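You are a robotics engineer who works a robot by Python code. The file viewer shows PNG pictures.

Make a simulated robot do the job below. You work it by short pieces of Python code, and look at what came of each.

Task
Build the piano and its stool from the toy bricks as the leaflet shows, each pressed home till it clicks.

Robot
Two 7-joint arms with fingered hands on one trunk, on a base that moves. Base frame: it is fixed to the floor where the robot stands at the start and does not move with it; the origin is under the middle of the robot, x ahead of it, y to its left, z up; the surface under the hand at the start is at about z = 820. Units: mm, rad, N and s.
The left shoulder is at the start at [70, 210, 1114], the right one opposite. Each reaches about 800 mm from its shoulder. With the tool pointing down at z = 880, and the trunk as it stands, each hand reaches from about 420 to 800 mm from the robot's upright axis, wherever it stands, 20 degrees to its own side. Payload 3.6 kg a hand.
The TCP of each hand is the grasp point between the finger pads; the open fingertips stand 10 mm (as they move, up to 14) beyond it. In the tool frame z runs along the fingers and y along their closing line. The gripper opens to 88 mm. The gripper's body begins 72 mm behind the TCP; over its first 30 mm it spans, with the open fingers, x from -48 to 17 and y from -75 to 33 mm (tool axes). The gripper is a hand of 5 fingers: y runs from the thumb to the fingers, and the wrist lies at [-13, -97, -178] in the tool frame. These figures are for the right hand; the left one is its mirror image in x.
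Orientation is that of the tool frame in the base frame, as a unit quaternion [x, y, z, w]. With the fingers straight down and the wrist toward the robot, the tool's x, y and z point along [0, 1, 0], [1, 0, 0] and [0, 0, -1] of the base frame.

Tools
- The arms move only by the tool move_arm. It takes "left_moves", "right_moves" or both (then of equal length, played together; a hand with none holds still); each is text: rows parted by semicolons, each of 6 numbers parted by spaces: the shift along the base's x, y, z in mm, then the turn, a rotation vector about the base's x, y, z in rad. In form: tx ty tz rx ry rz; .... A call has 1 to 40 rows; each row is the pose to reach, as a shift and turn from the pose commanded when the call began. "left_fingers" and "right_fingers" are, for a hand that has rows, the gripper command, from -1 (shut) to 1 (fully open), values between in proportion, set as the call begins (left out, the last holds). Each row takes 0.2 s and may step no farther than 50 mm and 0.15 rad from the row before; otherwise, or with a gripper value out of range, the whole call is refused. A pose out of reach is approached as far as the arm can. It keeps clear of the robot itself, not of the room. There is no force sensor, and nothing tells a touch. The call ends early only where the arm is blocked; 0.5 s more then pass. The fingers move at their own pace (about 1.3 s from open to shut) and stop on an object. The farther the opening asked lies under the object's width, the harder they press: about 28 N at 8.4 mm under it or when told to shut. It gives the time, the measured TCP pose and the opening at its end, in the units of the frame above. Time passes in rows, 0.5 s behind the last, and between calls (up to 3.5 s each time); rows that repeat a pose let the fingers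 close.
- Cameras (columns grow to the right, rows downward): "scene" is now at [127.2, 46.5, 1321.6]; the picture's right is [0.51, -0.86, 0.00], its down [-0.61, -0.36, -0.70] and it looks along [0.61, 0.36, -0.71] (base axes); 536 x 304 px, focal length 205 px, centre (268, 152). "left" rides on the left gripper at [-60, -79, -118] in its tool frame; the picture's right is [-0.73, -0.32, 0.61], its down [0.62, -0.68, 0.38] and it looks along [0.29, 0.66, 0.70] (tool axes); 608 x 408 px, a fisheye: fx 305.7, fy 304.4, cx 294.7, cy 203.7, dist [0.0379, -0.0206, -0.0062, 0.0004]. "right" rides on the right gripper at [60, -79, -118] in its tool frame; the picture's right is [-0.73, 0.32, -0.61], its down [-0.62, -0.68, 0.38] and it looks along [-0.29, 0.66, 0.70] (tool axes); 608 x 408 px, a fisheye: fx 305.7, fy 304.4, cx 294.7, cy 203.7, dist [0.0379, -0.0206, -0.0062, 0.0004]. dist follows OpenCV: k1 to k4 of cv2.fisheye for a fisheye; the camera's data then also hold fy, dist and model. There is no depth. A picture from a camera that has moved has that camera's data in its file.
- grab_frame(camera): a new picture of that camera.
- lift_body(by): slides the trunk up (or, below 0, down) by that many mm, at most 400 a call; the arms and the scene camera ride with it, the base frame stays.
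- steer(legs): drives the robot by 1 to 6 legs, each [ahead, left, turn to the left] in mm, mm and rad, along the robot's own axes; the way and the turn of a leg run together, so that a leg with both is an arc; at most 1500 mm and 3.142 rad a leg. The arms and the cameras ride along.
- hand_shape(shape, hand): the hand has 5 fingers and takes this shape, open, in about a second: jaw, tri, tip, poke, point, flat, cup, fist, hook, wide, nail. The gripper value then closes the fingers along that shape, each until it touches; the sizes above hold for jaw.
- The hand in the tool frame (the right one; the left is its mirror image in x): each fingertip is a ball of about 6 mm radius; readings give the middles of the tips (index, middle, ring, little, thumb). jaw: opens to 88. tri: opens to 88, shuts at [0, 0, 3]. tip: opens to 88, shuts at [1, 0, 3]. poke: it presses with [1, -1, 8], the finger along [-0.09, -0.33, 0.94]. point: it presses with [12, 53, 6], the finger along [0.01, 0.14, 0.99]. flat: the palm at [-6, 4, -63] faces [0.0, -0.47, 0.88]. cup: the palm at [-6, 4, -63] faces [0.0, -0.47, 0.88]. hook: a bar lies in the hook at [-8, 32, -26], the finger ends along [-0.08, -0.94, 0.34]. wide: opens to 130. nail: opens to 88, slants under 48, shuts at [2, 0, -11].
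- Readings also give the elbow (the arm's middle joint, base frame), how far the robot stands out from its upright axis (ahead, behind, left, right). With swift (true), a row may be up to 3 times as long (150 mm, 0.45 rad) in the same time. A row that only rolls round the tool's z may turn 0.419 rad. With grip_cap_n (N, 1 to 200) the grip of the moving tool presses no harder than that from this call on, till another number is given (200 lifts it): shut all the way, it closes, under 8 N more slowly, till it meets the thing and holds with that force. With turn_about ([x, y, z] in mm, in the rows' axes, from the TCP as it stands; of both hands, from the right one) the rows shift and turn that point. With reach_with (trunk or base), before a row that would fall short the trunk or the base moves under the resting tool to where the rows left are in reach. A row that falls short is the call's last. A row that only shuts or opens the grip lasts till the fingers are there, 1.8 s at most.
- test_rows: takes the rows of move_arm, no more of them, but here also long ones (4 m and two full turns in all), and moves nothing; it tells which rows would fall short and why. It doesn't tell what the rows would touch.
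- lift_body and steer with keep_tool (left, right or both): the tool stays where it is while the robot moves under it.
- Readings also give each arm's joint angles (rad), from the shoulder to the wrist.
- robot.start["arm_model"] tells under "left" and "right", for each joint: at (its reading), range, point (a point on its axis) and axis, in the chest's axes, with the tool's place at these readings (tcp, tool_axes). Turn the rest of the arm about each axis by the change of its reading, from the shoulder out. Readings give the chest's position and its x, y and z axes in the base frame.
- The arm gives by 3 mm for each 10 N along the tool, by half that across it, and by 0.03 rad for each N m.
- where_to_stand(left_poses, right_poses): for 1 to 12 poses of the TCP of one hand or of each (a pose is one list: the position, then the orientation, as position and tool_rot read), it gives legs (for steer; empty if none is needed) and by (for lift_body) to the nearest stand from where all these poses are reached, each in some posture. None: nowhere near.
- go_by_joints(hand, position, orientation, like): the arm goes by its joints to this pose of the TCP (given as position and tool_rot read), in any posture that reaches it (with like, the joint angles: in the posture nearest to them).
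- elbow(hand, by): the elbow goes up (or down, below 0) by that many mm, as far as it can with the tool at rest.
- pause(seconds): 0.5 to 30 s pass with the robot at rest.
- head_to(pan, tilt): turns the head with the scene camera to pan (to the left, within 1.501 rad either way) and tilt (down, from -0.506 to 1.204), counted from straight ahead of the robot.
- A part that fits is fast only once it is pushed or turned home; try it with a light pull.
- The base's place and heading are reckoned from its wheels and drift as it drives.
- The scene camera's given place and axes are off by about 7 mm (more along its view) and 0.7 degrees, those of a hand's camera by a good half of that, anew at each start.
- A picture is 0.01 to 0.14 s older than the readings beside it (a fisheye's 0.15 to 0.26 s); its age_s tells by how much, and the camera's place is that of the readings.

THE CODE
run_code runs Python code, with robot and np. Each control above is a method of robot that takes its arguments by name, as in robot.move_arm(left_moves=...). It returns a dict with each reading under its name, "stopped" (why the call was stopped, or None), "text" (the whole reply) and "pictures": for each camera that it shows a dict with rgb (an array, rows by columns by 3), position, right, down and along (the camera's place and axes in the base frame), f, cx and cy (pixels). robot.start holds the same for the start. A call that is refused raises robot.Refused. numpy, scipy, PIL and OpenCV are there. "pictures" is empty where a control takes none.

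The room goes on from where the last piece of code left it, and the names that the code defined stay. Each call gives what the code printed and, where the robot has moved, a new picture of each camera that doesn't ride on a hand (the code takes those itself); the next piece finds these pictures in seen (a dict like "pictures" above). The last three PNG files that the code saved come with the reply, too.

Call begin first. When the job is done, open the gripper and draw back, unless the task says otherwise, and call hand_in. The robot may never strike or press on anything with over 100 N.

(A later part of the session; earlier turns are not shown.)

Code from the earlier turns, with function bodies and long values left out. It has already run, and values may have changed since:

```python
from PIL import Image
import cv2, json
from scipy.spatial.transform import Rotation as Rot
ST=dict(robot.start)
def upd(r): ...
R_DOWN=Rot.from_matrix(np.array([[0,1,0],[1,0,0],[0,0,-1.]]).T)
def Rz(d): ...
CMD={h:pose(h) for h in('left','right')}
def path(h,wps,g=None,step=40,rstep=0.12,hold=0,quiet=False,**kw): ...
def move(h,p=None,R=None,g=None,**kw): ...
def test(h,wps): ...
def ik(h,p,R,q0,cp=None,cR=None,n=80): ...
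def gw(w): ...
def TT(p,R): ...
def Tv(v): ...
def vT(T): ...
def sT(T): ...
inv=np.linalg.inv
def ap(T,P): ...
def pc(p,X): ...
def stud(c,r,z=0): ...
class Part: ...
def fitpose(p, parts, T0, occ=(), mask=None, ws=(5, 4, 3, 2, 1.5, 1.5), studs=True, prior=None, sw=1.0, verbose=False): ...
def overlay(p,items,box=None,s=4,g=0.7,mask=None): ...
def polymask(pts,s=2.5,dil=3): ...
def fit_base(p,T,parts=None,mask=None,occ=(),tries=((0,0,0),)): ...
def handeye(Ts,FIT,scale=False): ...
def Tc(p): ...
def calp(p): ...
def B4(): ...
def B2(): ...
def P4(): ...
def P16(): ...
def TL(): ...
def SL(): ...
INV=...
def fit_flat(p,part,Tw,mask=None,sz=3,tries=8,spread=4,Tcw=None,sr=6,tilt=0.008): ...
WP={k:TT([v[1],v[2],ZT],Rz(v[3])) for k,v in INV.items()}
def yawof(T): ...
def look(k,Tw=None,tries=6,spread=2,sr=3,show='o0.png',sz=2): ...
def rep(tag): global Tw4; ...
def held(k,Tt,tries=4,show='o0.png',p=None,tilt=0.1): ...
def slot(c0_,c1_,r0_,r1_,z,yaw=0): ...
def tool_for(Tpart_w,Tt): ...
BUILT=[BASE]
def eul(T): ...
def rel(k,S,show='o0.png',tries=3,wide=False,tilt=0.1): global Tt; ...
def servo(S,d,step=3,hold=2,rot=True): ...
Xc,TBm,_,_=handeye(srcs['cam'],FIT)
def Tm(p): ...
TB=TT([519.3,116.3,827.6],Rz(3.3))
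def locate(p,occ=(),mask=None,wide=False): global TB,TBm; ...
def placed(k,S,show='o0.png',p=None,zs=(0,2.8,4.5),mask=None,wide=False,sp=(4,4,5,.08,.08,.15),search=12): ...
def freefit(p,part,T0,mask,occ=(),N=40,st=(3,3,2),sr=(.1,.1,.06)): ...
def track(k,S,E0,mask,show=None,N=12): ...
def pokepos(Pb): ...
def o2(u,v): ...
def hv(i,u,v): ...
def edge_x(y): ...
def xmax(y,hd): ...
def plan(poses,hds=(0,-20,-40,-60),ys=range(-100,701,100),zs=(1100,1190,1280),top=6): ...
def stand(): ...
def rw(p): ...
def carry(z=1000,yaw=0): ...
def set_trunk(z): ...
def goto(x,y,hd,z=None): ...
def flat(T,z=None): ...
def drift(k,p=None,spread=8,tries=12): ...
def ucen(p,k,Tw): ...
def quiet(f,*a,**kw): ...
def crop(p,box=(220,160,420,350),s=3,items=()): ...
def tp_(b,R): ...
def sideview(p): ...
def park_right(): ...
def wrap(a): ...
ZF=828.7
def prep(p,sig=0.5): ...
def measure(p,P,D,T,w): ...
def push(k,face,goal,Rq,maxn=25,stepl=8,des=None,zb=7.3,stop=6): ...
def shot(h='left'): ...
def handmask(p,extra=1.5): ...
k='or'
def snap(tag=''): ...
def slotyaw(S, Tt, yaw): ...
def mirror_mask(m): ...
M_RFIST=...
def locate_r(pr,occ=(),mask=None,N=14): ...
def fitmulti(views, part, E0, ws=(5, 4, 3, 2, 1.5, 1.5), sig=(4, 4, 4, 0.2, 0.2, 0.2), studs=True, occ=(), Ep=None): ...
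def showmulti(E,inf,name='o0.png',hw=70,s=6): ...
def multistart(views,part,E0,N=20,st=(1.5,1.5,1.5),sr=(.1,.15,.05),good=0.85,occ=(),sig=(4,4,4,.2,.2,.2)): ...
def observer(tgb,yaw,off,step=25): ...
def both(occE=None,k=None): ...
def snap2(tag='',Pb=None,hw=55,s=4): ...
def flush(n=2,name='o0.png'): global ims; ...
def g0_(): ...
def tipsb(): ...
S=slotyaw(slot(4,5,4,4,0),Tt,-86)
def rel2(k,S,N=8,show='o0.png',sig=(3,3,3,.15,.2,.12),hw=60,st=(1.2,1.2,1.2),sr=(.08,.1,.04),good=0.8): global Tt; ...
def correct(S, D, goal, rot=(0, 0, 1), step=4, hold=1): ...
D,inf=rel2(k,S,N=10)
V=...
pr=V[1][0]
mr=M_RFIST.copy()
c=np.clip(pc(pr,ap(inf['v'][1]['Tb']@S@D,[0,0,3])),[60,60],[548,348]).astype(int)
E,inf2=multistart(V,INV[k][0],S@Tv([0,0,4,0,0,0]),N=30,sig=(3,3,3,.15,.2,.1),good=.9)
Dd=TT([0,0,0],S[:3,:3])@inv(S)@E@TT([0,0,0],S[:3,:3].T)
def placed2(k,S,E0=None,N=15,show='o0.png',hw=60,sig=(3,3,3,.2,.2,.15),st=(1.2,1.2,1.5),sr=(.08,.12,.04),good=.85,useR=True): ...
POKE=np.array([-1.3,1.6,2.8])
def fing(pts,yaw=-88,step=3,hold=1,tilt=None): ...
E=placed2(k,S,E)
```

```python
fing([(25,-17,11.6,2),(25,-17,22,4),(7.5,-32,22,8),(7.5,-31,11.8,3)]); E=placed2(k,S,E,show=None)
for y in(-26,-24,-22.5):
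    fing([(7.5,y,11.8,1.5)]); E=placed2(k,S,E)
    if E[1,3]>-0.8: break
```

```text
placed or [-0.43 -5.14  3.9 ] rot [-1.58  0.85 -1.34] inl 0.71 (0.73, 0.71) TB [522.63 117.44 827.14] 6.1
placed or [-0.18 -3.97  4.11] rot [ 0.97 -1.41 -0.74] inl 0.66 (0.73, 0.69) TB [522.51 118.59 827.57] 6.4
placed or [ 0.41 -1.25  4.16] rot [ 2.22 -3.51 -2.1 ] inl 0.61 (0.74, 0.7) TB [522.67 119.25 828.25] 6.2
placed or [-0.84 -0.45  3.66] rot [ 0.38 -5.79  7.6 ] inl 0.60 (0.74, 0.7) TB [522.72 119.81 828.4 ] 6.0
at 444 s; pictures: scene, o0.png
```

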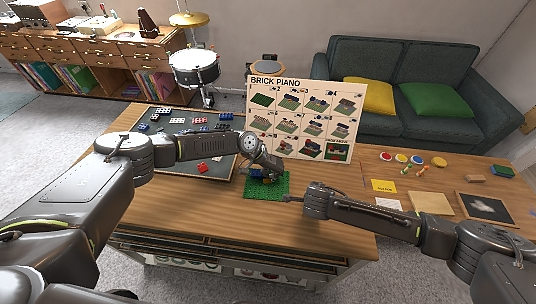

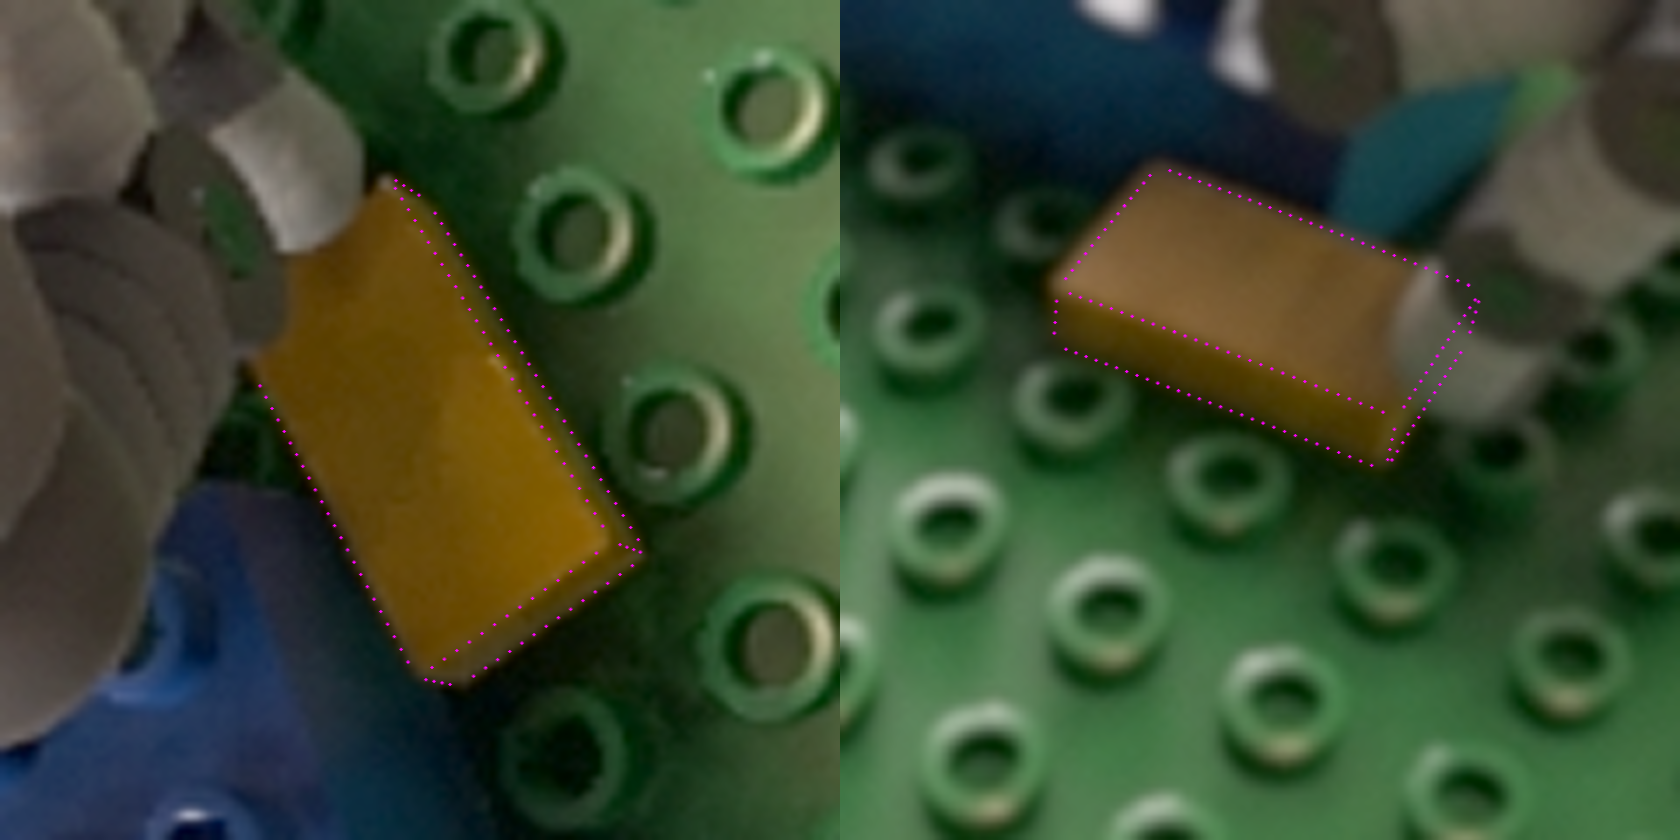

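```python
fing([(7.5,-27,11.8,2),(7.5,-27,24,4),(-13,8,24,8),(-12,8,11.8,3)]); E=placed2(k,S,E,show=None)
for x in(-7.5,-6,-5):
    fing([(x,8,11.5,1.5)]); E=placed2(k,S,E)
    if abs(wrap(2*yawof(E))/2)<1.5: break
```

```text
placed or [1.17 0.96 3.54] rot [ 6.71 19.18 16.06] inl 0.75 (0.71, 0.74) TB [522.92 118.39 826.52] 6.4
placed or [0.41 0.68 2.44] rot [ 5.96 -5.38 12.5 ] inl 0.63 (0.72, 0.72) TB [523.45 118.56 827.77] 6.2
placed or [1.14 0.97 1.81] rot [ 5.67 -6.19 12.2 ] inl 0.59 (0.71, 0.73) TB [523.47 118.51 828.95] 6.0
placed or [2.32 1.51 1.3 ] rot [ 7.44 -6.   10.34] inl 0.57 (0.71, 0.74) TB [522.94 118.14 828.87] 6.3
at 451 s; pictures: scene, o0.png
```

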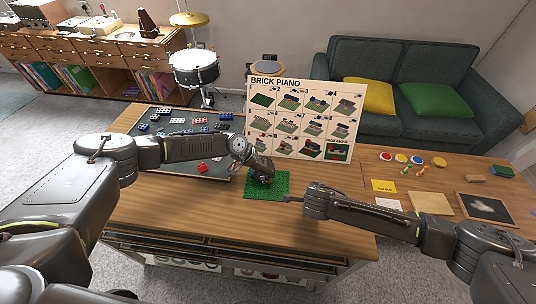

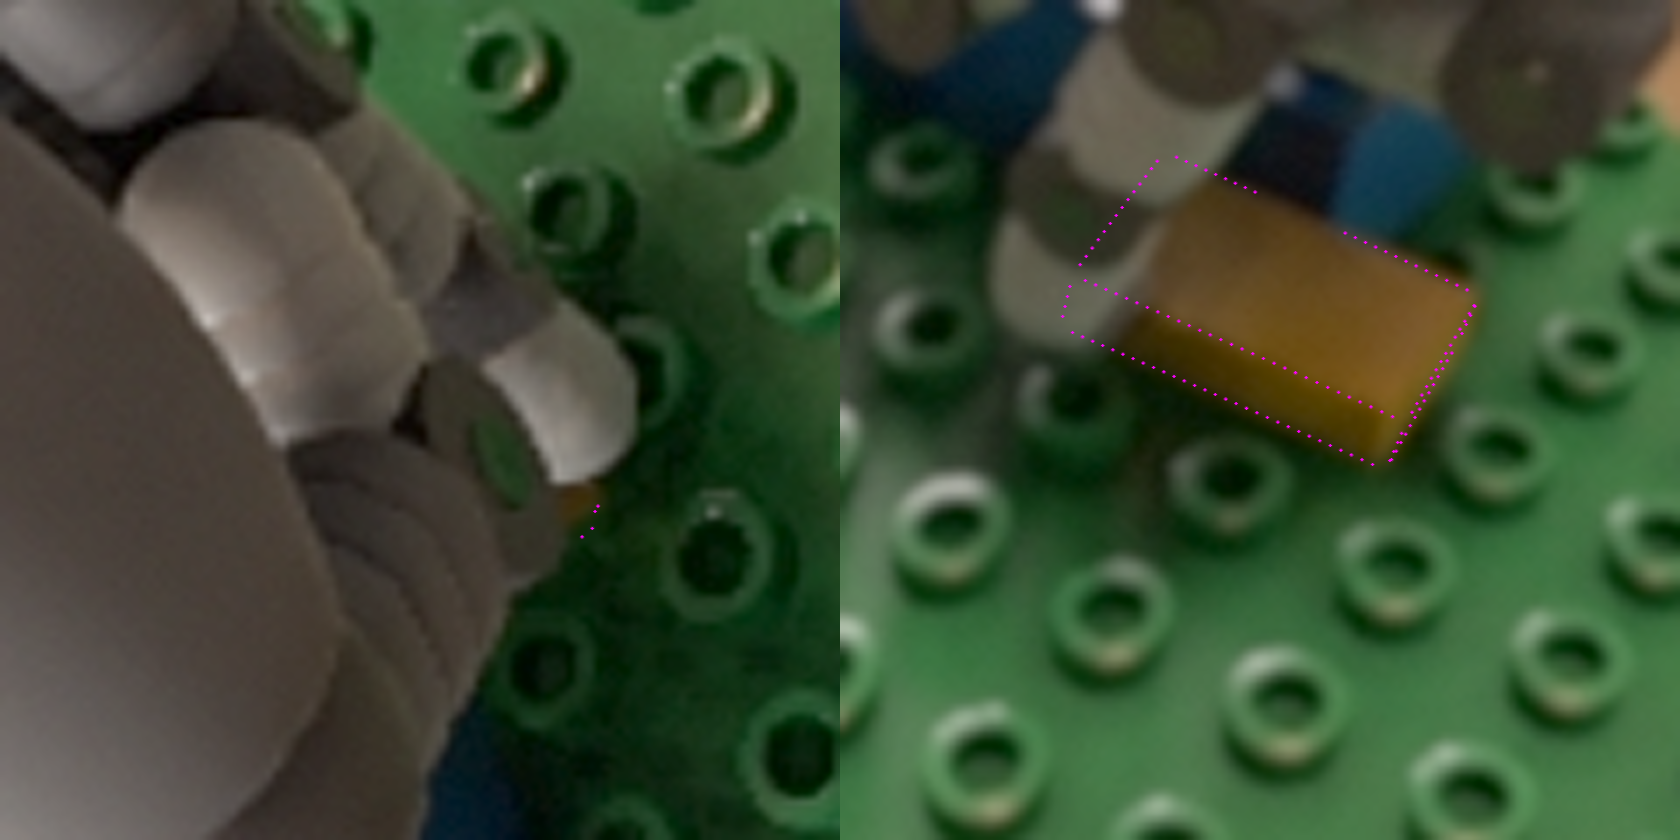

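```python
fing([(-9,8,11.8,2),(-9,8,26,4),(25,-15,36,12)],hold=2); E=placed2(k,S,S@Tv([0,0,3,0,0,0.08]),N=40,sr=(.1,.15,.08))
```

```text
placed or [-0.55 -0.12  3.81] rot [ 2.27 -0.9   4.64] inl 0.65 (0.77, 0.8) TB [524.34 118.05 828.55] 6.2
at 453 s; pictures: scene, o0.png
```

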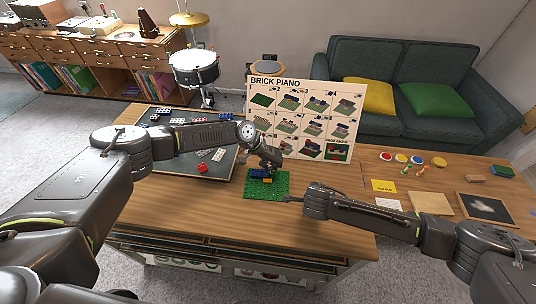

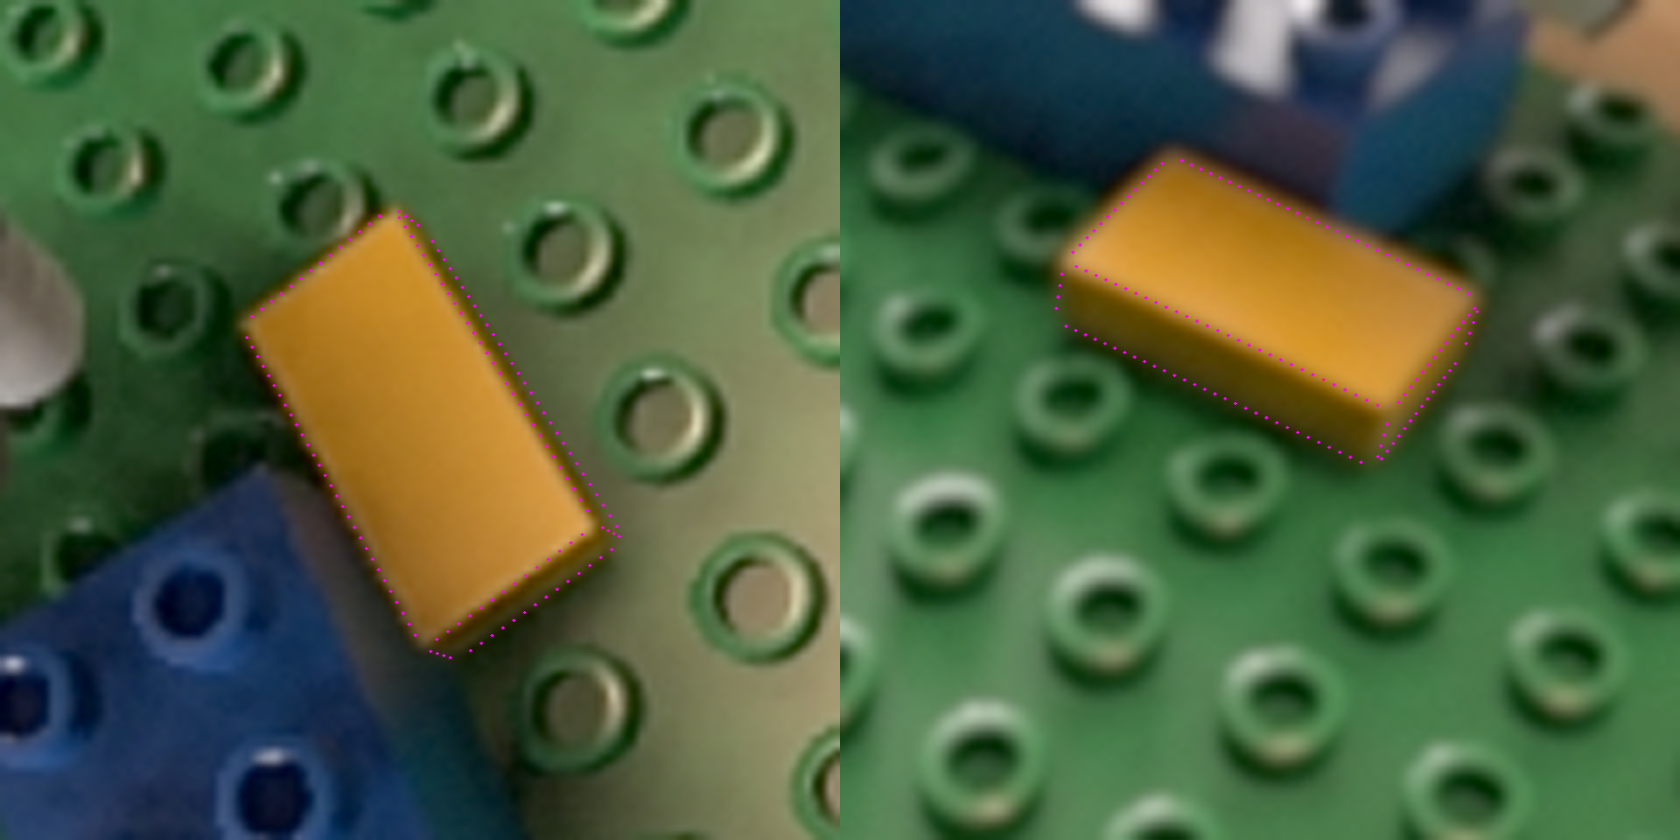

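```python
fing([(7,0,30,10),(7,0,19,4)],hold=1); snap2('19')
for z in(16,14,12,10):
    fing([(7,0,z,1)]) if z==16 else move('left',CMD['left'][0]+[0,0,-2],step=1,hold=1,quiet=True)
    snap2(z)
flush(2,'o1.png')
```

```text
19 454.9 w 0.0 [[-2.3, -3.4, 1.1], [6.8, -3.0, -39.2], [-5.2, -4.0, -34.4]] z 849.0
16 455.7 w 0.0 [[-2.3, -3.4, 1.1], [6.8, -3.0, -39.2], [-5.2, -4.0, -34.4]] z 847.6
14 456.4 w 0.0 [[-2.3, -3.4, 1.1], [6.8, -3.0, -39.2], [-5.2, -4.0, -34.4]] z 843.8
12 457.6 w 0.0 [[-2.0, -2.0, 1.7], [6.8, -3.0, -39.2], [-5.2, -4.0, -34.4]] z 844.4
10 458.7 w 0.0 [[-2.1, 0.7, 2.1], [6.8, -3.0, -39.2], [-5.2, -4.0, -34.4]] z 844.1
at 459 s; pictures: scene, o1.png
```

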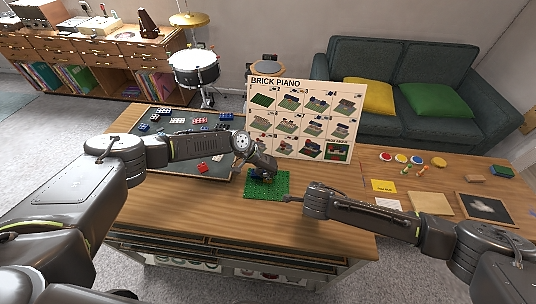

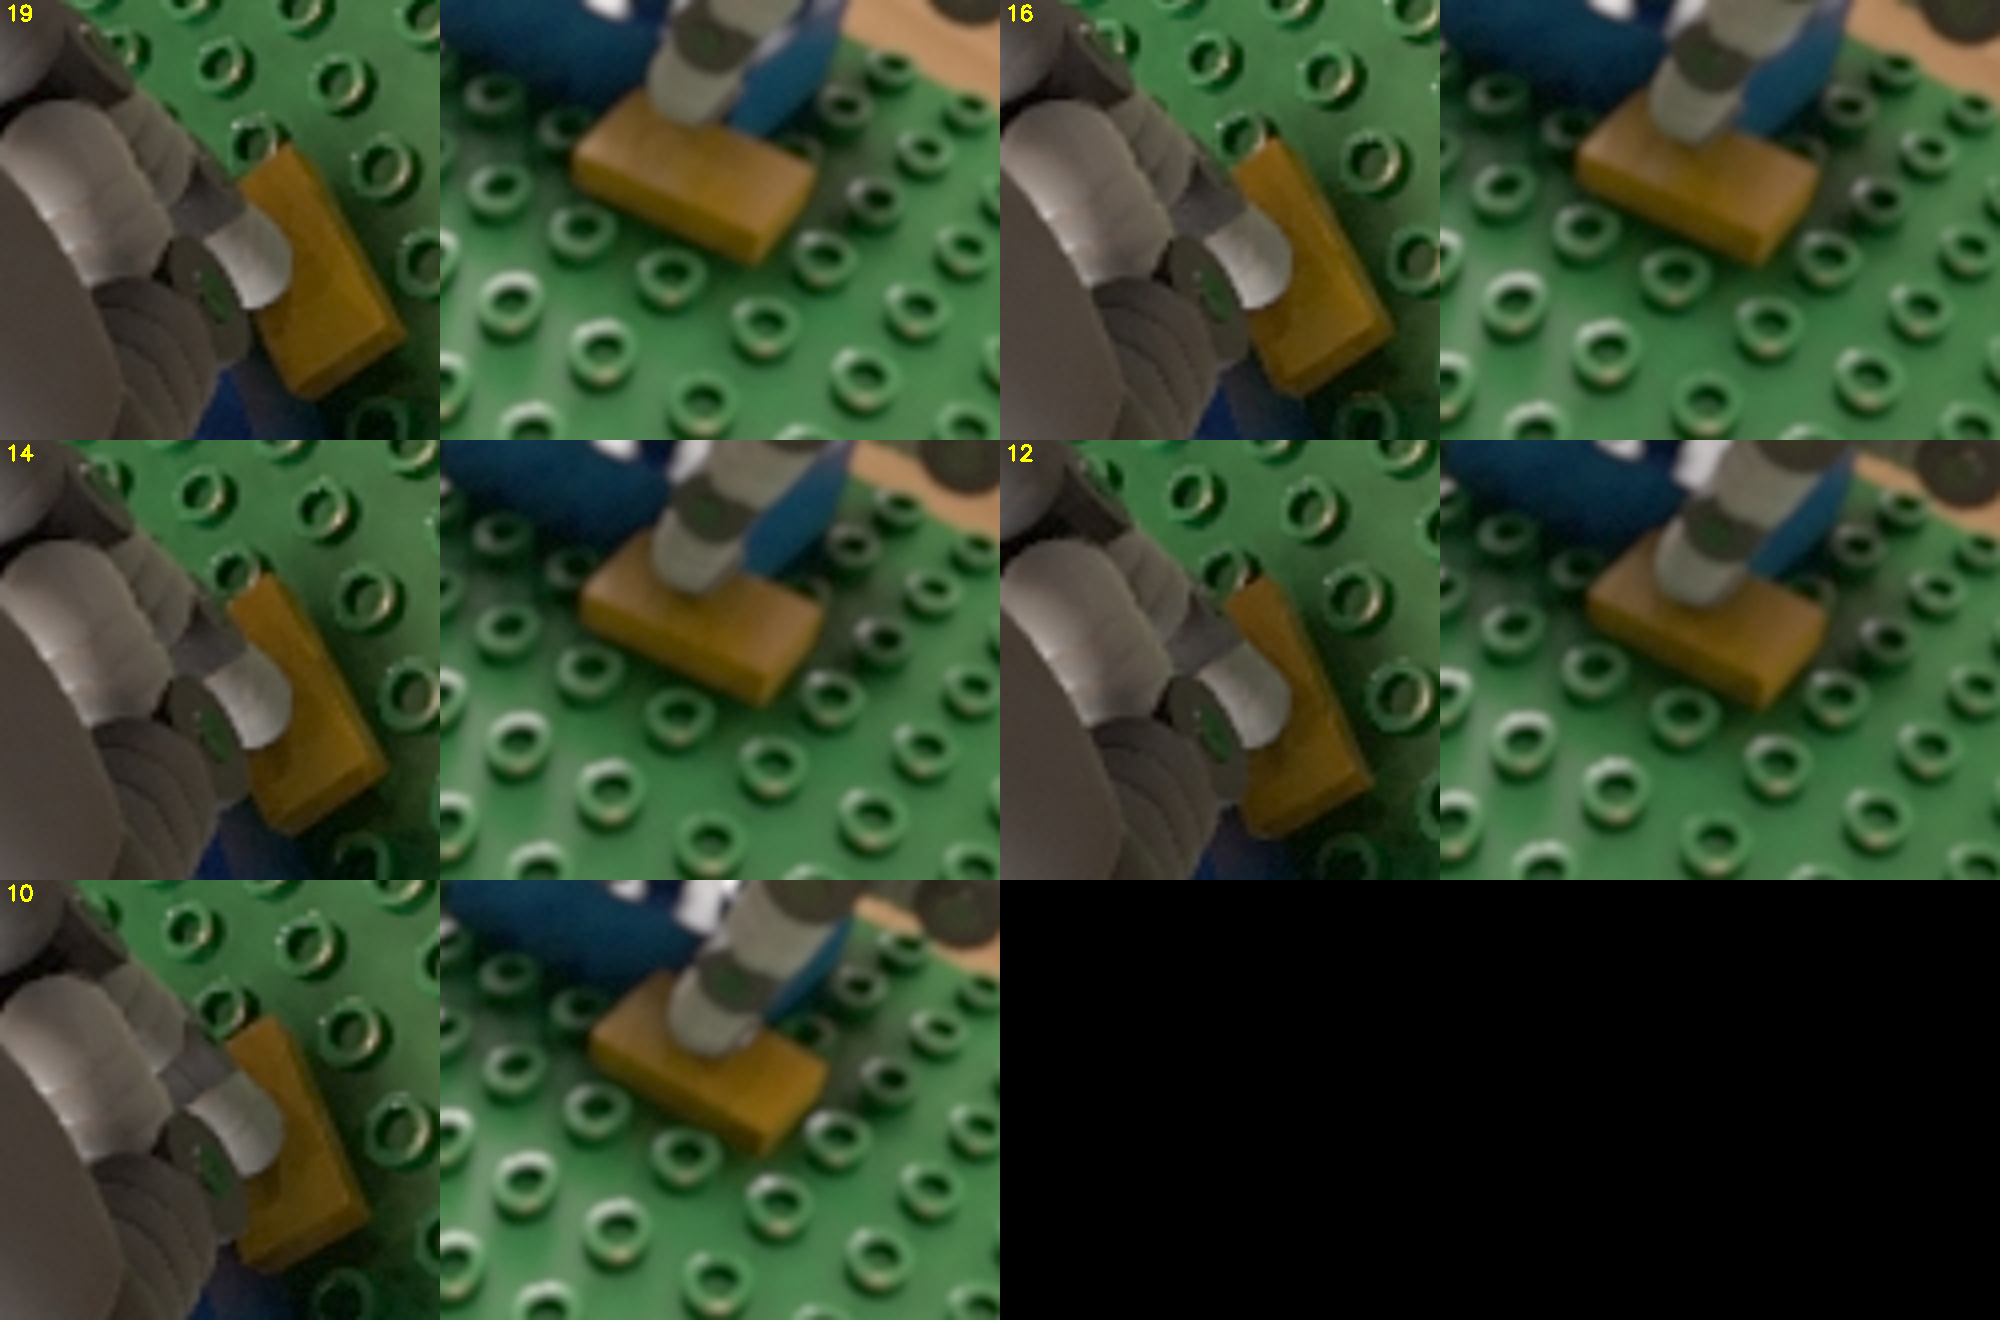

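```python
for z in(8,6,4.5):
    move('left',CMD['left'][0]+[0,0,-2 if z>5 else -1.5],step=1,hold=1,quiet=True); snap2(z)
move('left',CMD['left'][0]+[0,0,14],step=1.5,hold=1,quiet=True); snap2('up')
flush(2,'o1.png')
move('left',CMD['left'][0]+[0,0,10],step=5,quiet=True)
move('left',CMD['left'][0]+[18,-15,5],step=10,hold=2,quiet=True); E=placed2(k,S,S,N=20)
```

```text
8 459.4 w 0.0 [[-1.7, 0.1, 2.7], [6.8, -3.0, -39.2], [-5.2, -4.0, -34.4]] z 841.7
6 460.3 w 0.0 [[-2.3, -0.2, 2.0], [6.8, -3.0, -39.2], [-5.2, -4.0, -34.4]] z 841.6
4.5 461.0 w 0.0 [[-2.3, -0.2, 2.0], [6.8, -3.0, -39.2], [-5.2, -4.0, -34.4]] z 841.7
up 463.6 w 0.0 [[-1.3, 1.5, 3.6], [6.8, -3.0, -39.2], [-5.2, -4.0, -34.4]] z 849.9
placed or [ 0.09 -0.07 -0.18] rot [0.2  1.85 0.37] inl 0.82 (0.77, 0.79) TB [524.1  118.31 828.1 ] 6.2
at 466 s; pictures: scene, o1.png, o0.png
```

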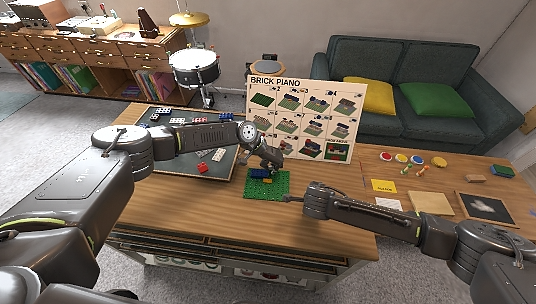

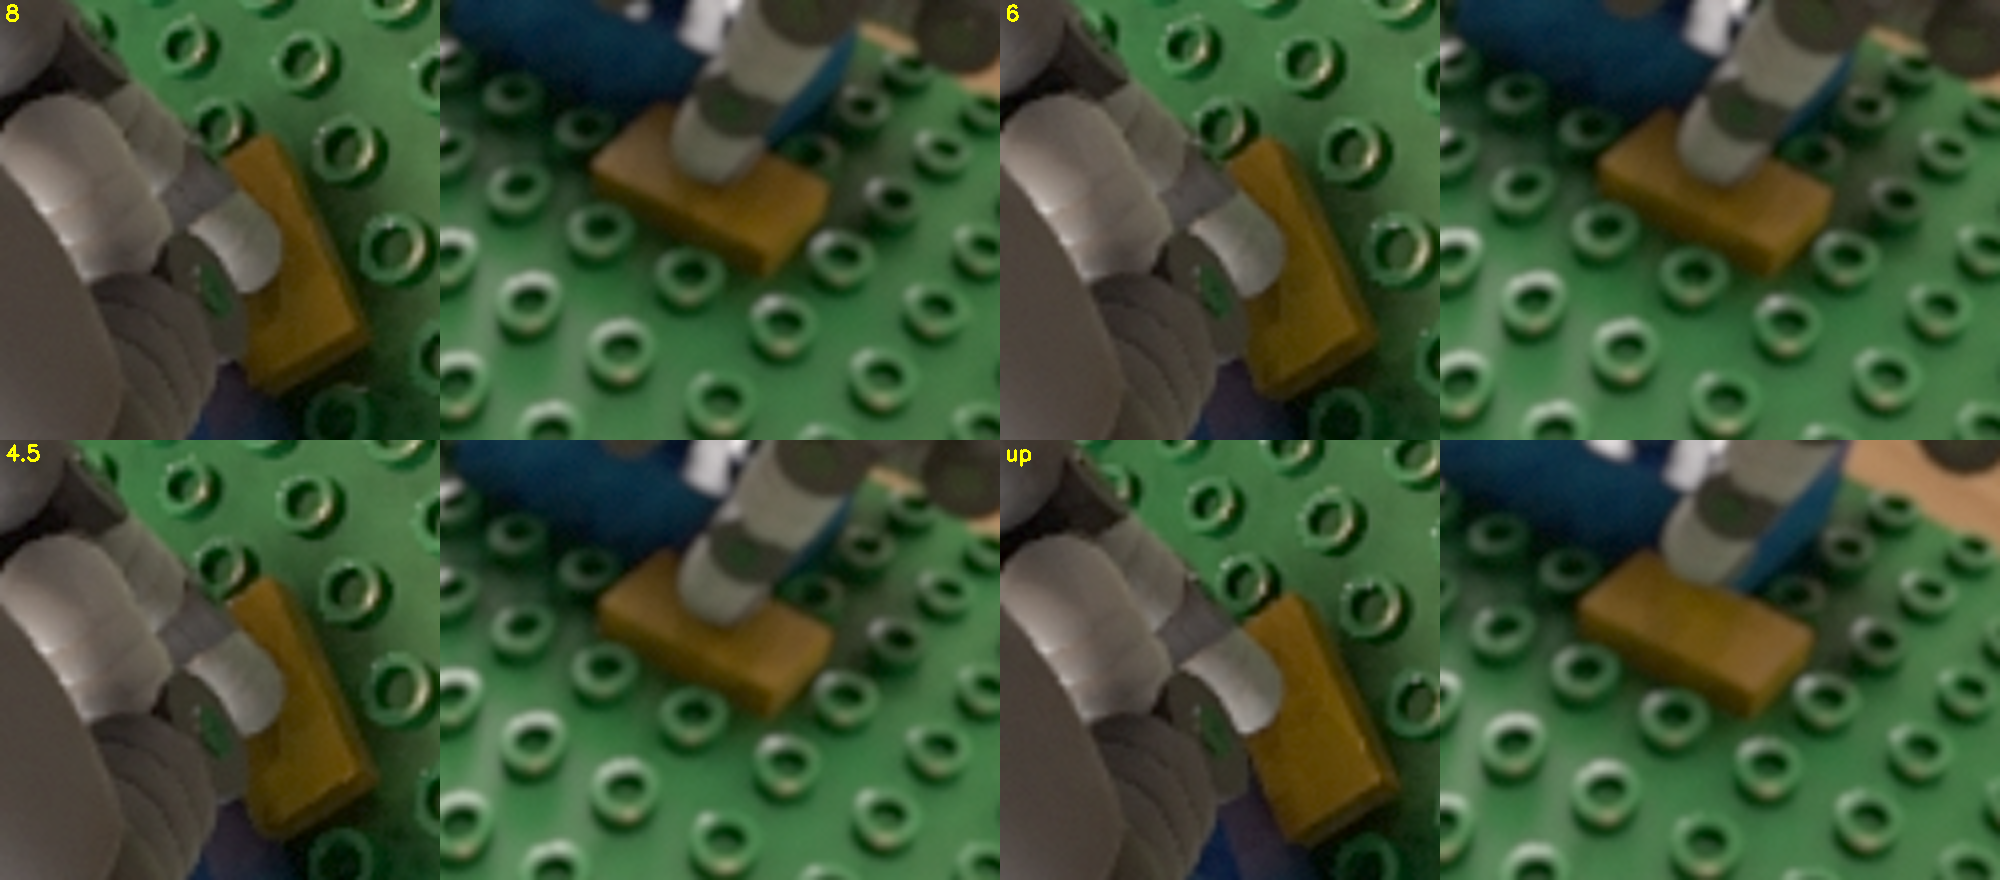

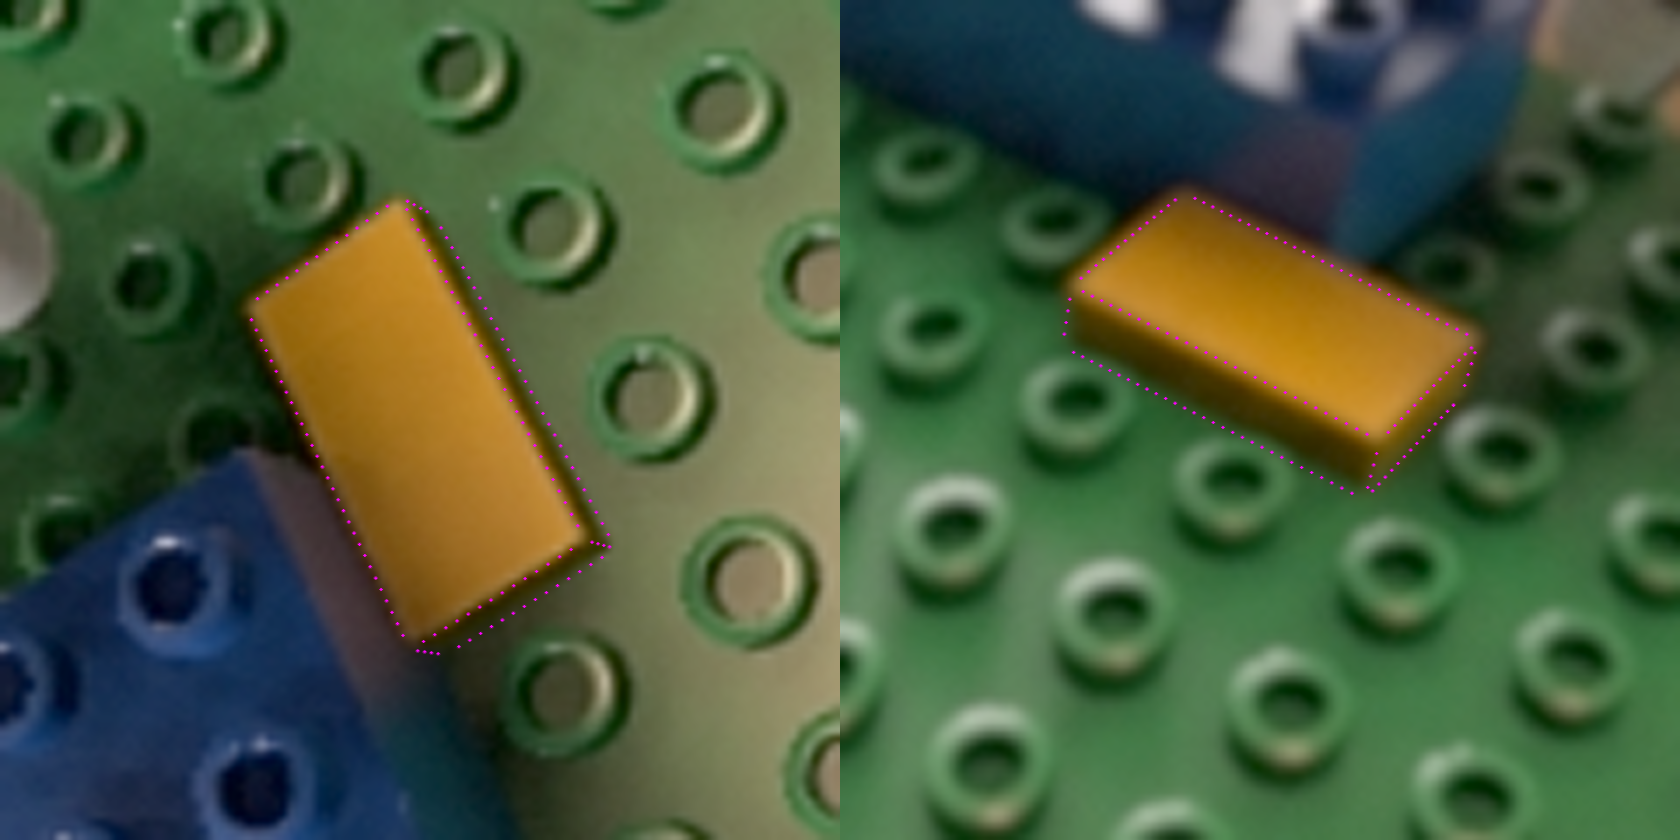

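```python
BUILT.append(INV['or'][0].at(S)); BUILT[-1].name='or'
def rest_right():
    p0,R0=CMD['right']; move('right',p0+[-20,-60,70],step=30,quiet=True); park_right()
rest_right()
move('left',CMD['left'][0]+[0,0,60],quiet=True)
upd(robot.hand_shape(shape='tri',hand='left')); move('left',g=gw(46),hold=1,quiet=True,grip_cap_n=12)
def grasp_poses(k,yaw,h=15): 
    c=WP[k][:3,3]; R_=Rz(yaw)*R_DOWN; return [(c+[0,0,h],R_),(c+[0,0,h+60],R_)]
for o in plan(grasp_poses('b4b',30),hds=(0,-20),ys=(40,150,300,400),zs=(1130,1190,1260)): print(o)
print(sT(WP['b4b']))
```

```text
(np.float64(0.4200399241914029), 60, 40, 0, 1260, np.float64(0.64), [1.11, 0.91, -1.4, 1.0, 0.93, -0.77, 0.88])
(np.float64(0.4200399241914029), 60, 40, 0, 1190, np.float64(0.5), [1.26, 1.0, -1.43, 1.14, 0.98, -0.91, 0.87])
(np.float64(0.4195539195800691), 55, 150, 0, 1260, np.float64(0.45), [1.14, 0.83, -1.46, 1.24, 0.73, -0.97, 1.22])
(np.float64(0.416779088219416), 0, 150, 0, 1190, np.float64(0.42), [1.33, 0.7, -1.5, 0.99, 0.92, -1.0, 1.02])
(0.4166666666666667, 0, 150, -20, 1260, np.float64(0.57), [1.0, 1.23, -1.39, 1.24, 0.84, -0.85, 1.25])
(0.4166666666666667, 0, 40, -20, 1190, np.float64(0.62), [1.12, 1.36, -1.39, 1.06, 1.15, -0.79, 0.8])
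[689.27 517.42 827.5 ] rot [ 0.  0. 30.]
at 474 s; pictures: scene
```

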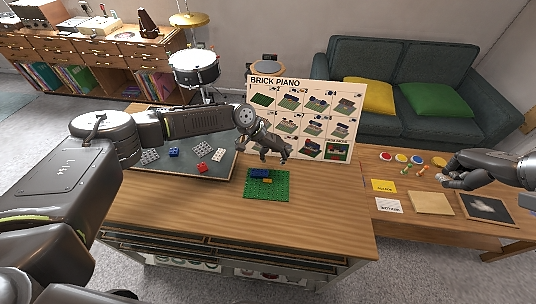

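```python
import time
print(list(ST.keys()))
print({k:(np.round(v[:3,3]).tolist(),round(yawof(v))) for k,v in WP.items()})
```

```text
['stopped', 'text', 'clock', 'left_position', 'left_tool_rot', 'left_grip_width', 'left_shape', 'left_fingertips', 'left_joint angles', 'left_elbow', 'right_position', 'right_tool_rot', 'right_grip_width', 'right_shape', 'right_fingertips', 'right_joint angles', 'right_elbow', 'trunk travel left (down, up)', 'robot x, y, heading', 'stands out', 'chest position', 'chest axes', 'head pan, tilt', 'pictures', 'arm_model', 'right hand out of reach, approached as far as the arm can', "right joints allow a turn about the tool's z of", "left joints allow a turn about the tool's z of"]
{'b4a': ([620.0, 319.0, 828.0], 51), 'b4b': ([689.0, 517.0, 828.0], 30), 'b4c': ([837.0, 386.0, 828.0], 16), 'b4d': ([806.0, 690.0, 828.0], 13), 'b2a': ([584.0, 515.0, 828.0], 20), 'b2b': ([729.0, 446.0, 828.0], 14), 'b2c': ([556.0, 705.0, 828.0], -18), 'b2d': ([688.0, 709.0, 828.0], -5), 'brown': ([757.0, 699.0, 828.0], 0), 'lb': ([637.0, 613.0, 828.0], 92), 'g1': ([626.0, 413.0, 828.0], -36), 'g2': ([545.0, 607.0, 828.0], -40), 'w1': ([613.0, 338.0, 831.0], 82), 'w2': ([765.0, 600.0, 828.0], 12), 'bp': ([774.0, 386.0, 828.0], 4), 'rp': ([796.0, 499.0, 828.0], 22), 'or': ([726.0, 320.0, 829.0], 67), 't1': ([697.0, 644.0, 828.0], 50), 't2': ([630.0, 714.0, 828.0], 80), 'sl': ([533.0, 378.0, 828.0], 50)}
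at 474 s; pictures: none, as the robot has not moved
```

```python
def margin(st,poses,q0=[1.3,0.8,-1.8,1.4,0.9,-0.7,0.6]):
    x,y,hd,z=st; cp=np.array([x+2,y,z]); cR=Rz(hd).as_matrix(); out=[]
    for p,R in poses:
        qq,e,mg,el=ik('left',np.array(p,float),R,q0,cp,cR,60); out.append(round(mg,2) if e<1.5 else -round(e))
    return out
bp_=[(ap(TB,[32,y,z]),Rz(yw)*R_DOWN) for yw in(6,-84) for y,z in((48,15),(-48,15),(0,90))]
for st in[(0,40,0,1260),(55,150,0,1260),(55,200,0,1260),(55,250,0,1260),(0,250,-20,1260),(30,250,-20,1190),(55,200,0,1190),(30,300,-20,1190)]:
    print(st,margin(st,bp_),{k:margin(st,grasp_poses(k,yw)[:1])[0] for k,yw in(('b4b',30),('b2a',-70),('b2a',20),('b2b',14),('g1',-36),('g2',-40),('w2',12),('lb',-88),('b2c',-18))})
print([ (y,xmax(y,0),xmax(y,-20)) for y in(50,150,250,350)])
```

```text
(0, 40, 0, 1260) [np.float64(0.33), np.float64(0.27), np.float64(0.25), np.float64(0.47), np.float64(0.51), np.float64(0.45)] {'b4b': -33, 'b2a': np.float64(0.85), 'b2b': -56, 'g1': np.float64(0.56), 'g2': -41, 'w2': -188, 'lb': -141, 'b2c': -88}
(55, 150, 0, 1260) [np.float64(0.16), np.float64(0.16), np.float64(0.17), np.float64(0.64), np.float64(0.6), np.float64(0.58)] {'b4b': np.float64(0.57), 'b2a': np.float64(0.57), 'b2b': np.float64(0.7), 'g1': np.float64(0.89), 'g2': np.float64(0.64), 'w2': -60, 'lb': -54, 'b2c': np.float64(0.64)}
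(55, 200, 0, 1260) [np.float64(0.15), np.float64(0.15), np.float64(0.17), np.float64(0.65), np.float64(0.44), np.float64(0.58)] {'b4b': np.float64(0.48), 'b2a': np.float64(0.45), 'b2b': np.float64(0.63), 'g1': np.float64(0.88), 'g2': np.float64(0.8), 'w2': -29, 'lb': -36, 'b2c': np.float64(0.85)}
(55, 250, 0, 1260) [np.float64(0.15), np.float64(0.09), np.float64(0.15), np.float64(0.61), np.float64(0.25), np.float64(0.52)] {'b4b': np.float64(0.4), 'b2a': np.float64(0.35), 'b2b': np.float64(0.57), 'g1': np.float64(0.83), 'g2': np.float64(0.92), 'w2': -9, 'lb': -20, 'b2c': np.float64(1.01)}
(0, 250, -20, 1260) [np.float64(0.15), np.float64(0.19), np.float64(0.16), np.float64(0.75), np.float64(0.71), np.float64(0.64)] {'b4b': np.float64(0.49), 'b2a': np.float64(0.48), 'b2b': np.float64(0.63), 'g1': np.float64(0.99), 'g2': np.float64(0.36), 'w2': -5, 'lb': -25, 'b2c': np.float64(0.56)}
(30, 250, -20, 1190) [np.float64(0.11), np.float64(0.15), np.float64(0.15), np.float64(0.68), np.float64(0.65), np.float64(0.57)] {'b4b': np.float64(0.33), 'b2a': np.float64(0.36), 'b2b': np.float64(0.45), 'g1': np.float64(0.76), 'g2': np.float64(0.66), 'w2': np.float64(0.76), 'lb': np.float64(0.03), 'b2c': np.float64(0.61)}
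(55, 200, 0, 1190) [np.float64(0.17), np.float64(0.16), np.float64(0.2), np.float64(0.59), np.float64(0.52), np.float64(0.52)] {'b4b': np.float64(0.37), 'b2a': np.float64(0.35), 'b2b': np.float64(0.49), 'g1': np.float64(0.75), 'g2': np.float64(0.76), 'w2': np.float64(0.37), 'lb': -26, 'b2c': np.float64(0.83)}
(30, 300, -20, 1190) [np.float64(0.13), np.float64(0.15), np.float64(0.16), np.float64(0.67), np.float64(0.64), np.float64(0.56)] {'b4b': np.float64(0.26), 'b2a': np.float64(0.22), 'b2b': np.float64(0.39), 'g1': np.float64(0.74), 'g2': np.float64(0.68), 'w2': np.float64(0.68), 'lb': np.float64(0.15), 'b2c': np.float64(0.79)}
[(50, np.float64(59.500151617194234), np.float64(33.038359003741334)), (150, np.float64(55.30015161719419), np.float64(28.83835900374129)), (250, np.float64(51.1001516171942), np.float64(24.6383590037413)), (350, np.float64(46.90015161719421), np.float64(20.43835900374131))]
at 474 s; pictures: none, as the robot has not moved
```

```python
carry(1000,0); goto(50,150,0,1260)
k='b4b'; c=WP[k][:3,3]; R_=Rz(yawof(WP[k]))*R_DOWN
print(test('left',[(c+[0,0,90],R_),(c+[0,0,15],R_)]))
move('left',c+[0,0,70],R_,g=gw(46),hold=1)
drift(k); Tw,inf,p=look(k)
```

```text
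stand [ 55.4 148.7  -0.7] [52.2, 149.1, 1257.0] left [512.1 411.9 999.1] [1.487, 1.293, -1.772, 2.257, 0.761, -1.063, 1.203]
every row is in reach
left fingertips at the last pose, as now bent (base frame): [[718.0, 525.0, 839.0], [711.0, 537.0, 839.0], [674.0, 531.0, 889.0], [668.0, 540.0, 895.0], [664.0, 501.0, 840.0]]
left at [688.7 517.3 899. ] err [-0.57 -0.12  1.5 ] roterr(deg) [-0.1   0.06 -0.26] w 46.2
drift via b4b [ 0.09 -3.83  0.08] 0.06 inl 0.82
b4b [689.36 513.61 827.57] rot [-0.04  0.11 30.04] 305 0.84 0.24 [0.21 0.15 0.46]
at 482 s; pictures: scene, o0.png
```

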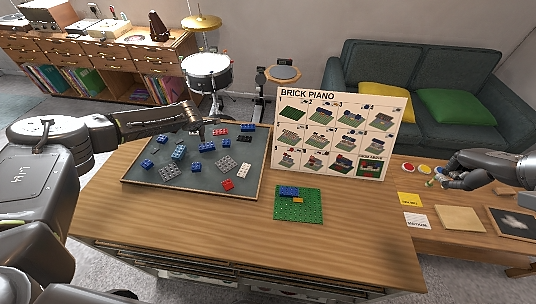

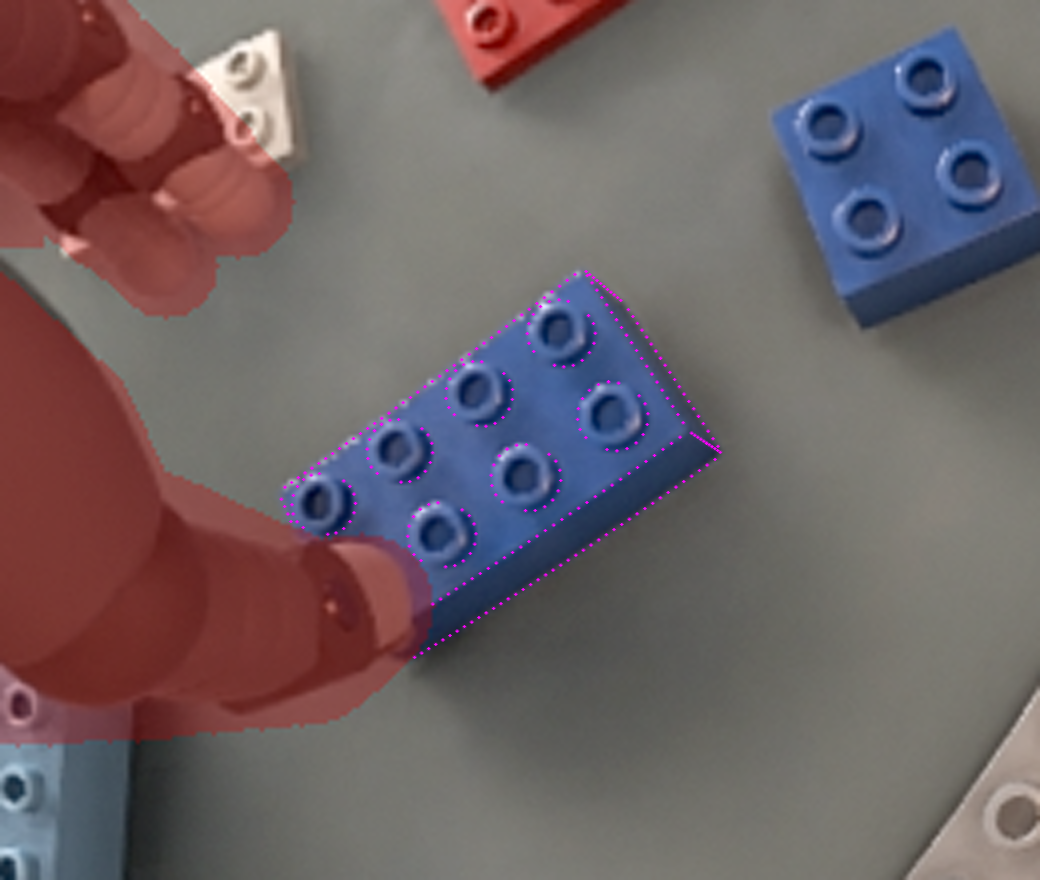

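```python
def gpose(Tw,yaw,h,off=(1.0,1.0)):
    R_=Rz(yaw)*R_DOWN; return Tw[:3,3]*[1,1,0]+[0,0,ZF-0.7+h]-R_.apply([off[0],off[1],0]),R_
WP[k]=Tw
P_,R_=gpose(Tw,yawof(Tw),14)
path('left',[(P_+[0,0,20],R_,15),(P_,R_,6)],hold=1)
Tw,inf,p=look(k,show=None); WP[k]=Tw
ims=[]; snap('open')
move('left',g=-1,hold=2,grip_cap_n=12); snap('shut')
Tt=inv(TT(*CMD['left']))@Tw
Tt,inf,p=held(k,Tt,show=None)
move('left',CMD['left'][0]+[0,0,30],step=8,hold=1); snap('lift')
Tt,inf,p=held(k,Tt,show='o1.png'); flush(3)
```

```text
left at [688.8 510.8 842.3] err [-0.19 -1.44  0.3 ] roterr(deg) [-0.1   0.06 -0.3 ] w 46.2
b4b [688.4  514.71 826.69] rot [-0.19  0.16 30.14] 208 0.83 0.25 [0.28 0.15 0.41]
open 484.3 46.2 [[-7.5, 29.3, 3.6], [6.8, 29.5, 3.9], [-0.3, -29.5, 3.1]] z 842.3
left at [688.7 510.8 842.7] err [-0.29 -1.44  0.7 ] roterr(deg) [ 0.   0.  -0.3] w 16.2
shut 486.3 16.2 [[-8.2, 12.4, 3.5], [7.0, 13.3, 4.1], [0.6, -20.7, 2.9]] z 842.7
held [ 2.59 -2.14 14.86] rot [179.35  -3.05  92.06] 162 0.84 0.24 [0.38 0.17 0.57 0.41 0.49 0.32] 16.2
left at [689.6 509.7 872.8] err [ 0.61 -2.54  0.8 ] roterr(deg) [-0.1   0.06 -0.3 ] w 15.6
lift 488.3 15.6 [[-7.9, 12.7, 4.0], [6.6, 13.4, 3.1], [1.7, -20.0, 3.8]] z 872.8
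held [ 2.92 -2.02 14.21] rot [179.    -1.32  93.46] 160 0.77 0.23 [0.36 0.19 0.62 0.45 0.57 0.31] 15.6
at 488 s; pictures: scene, o1.png, o0.png
```

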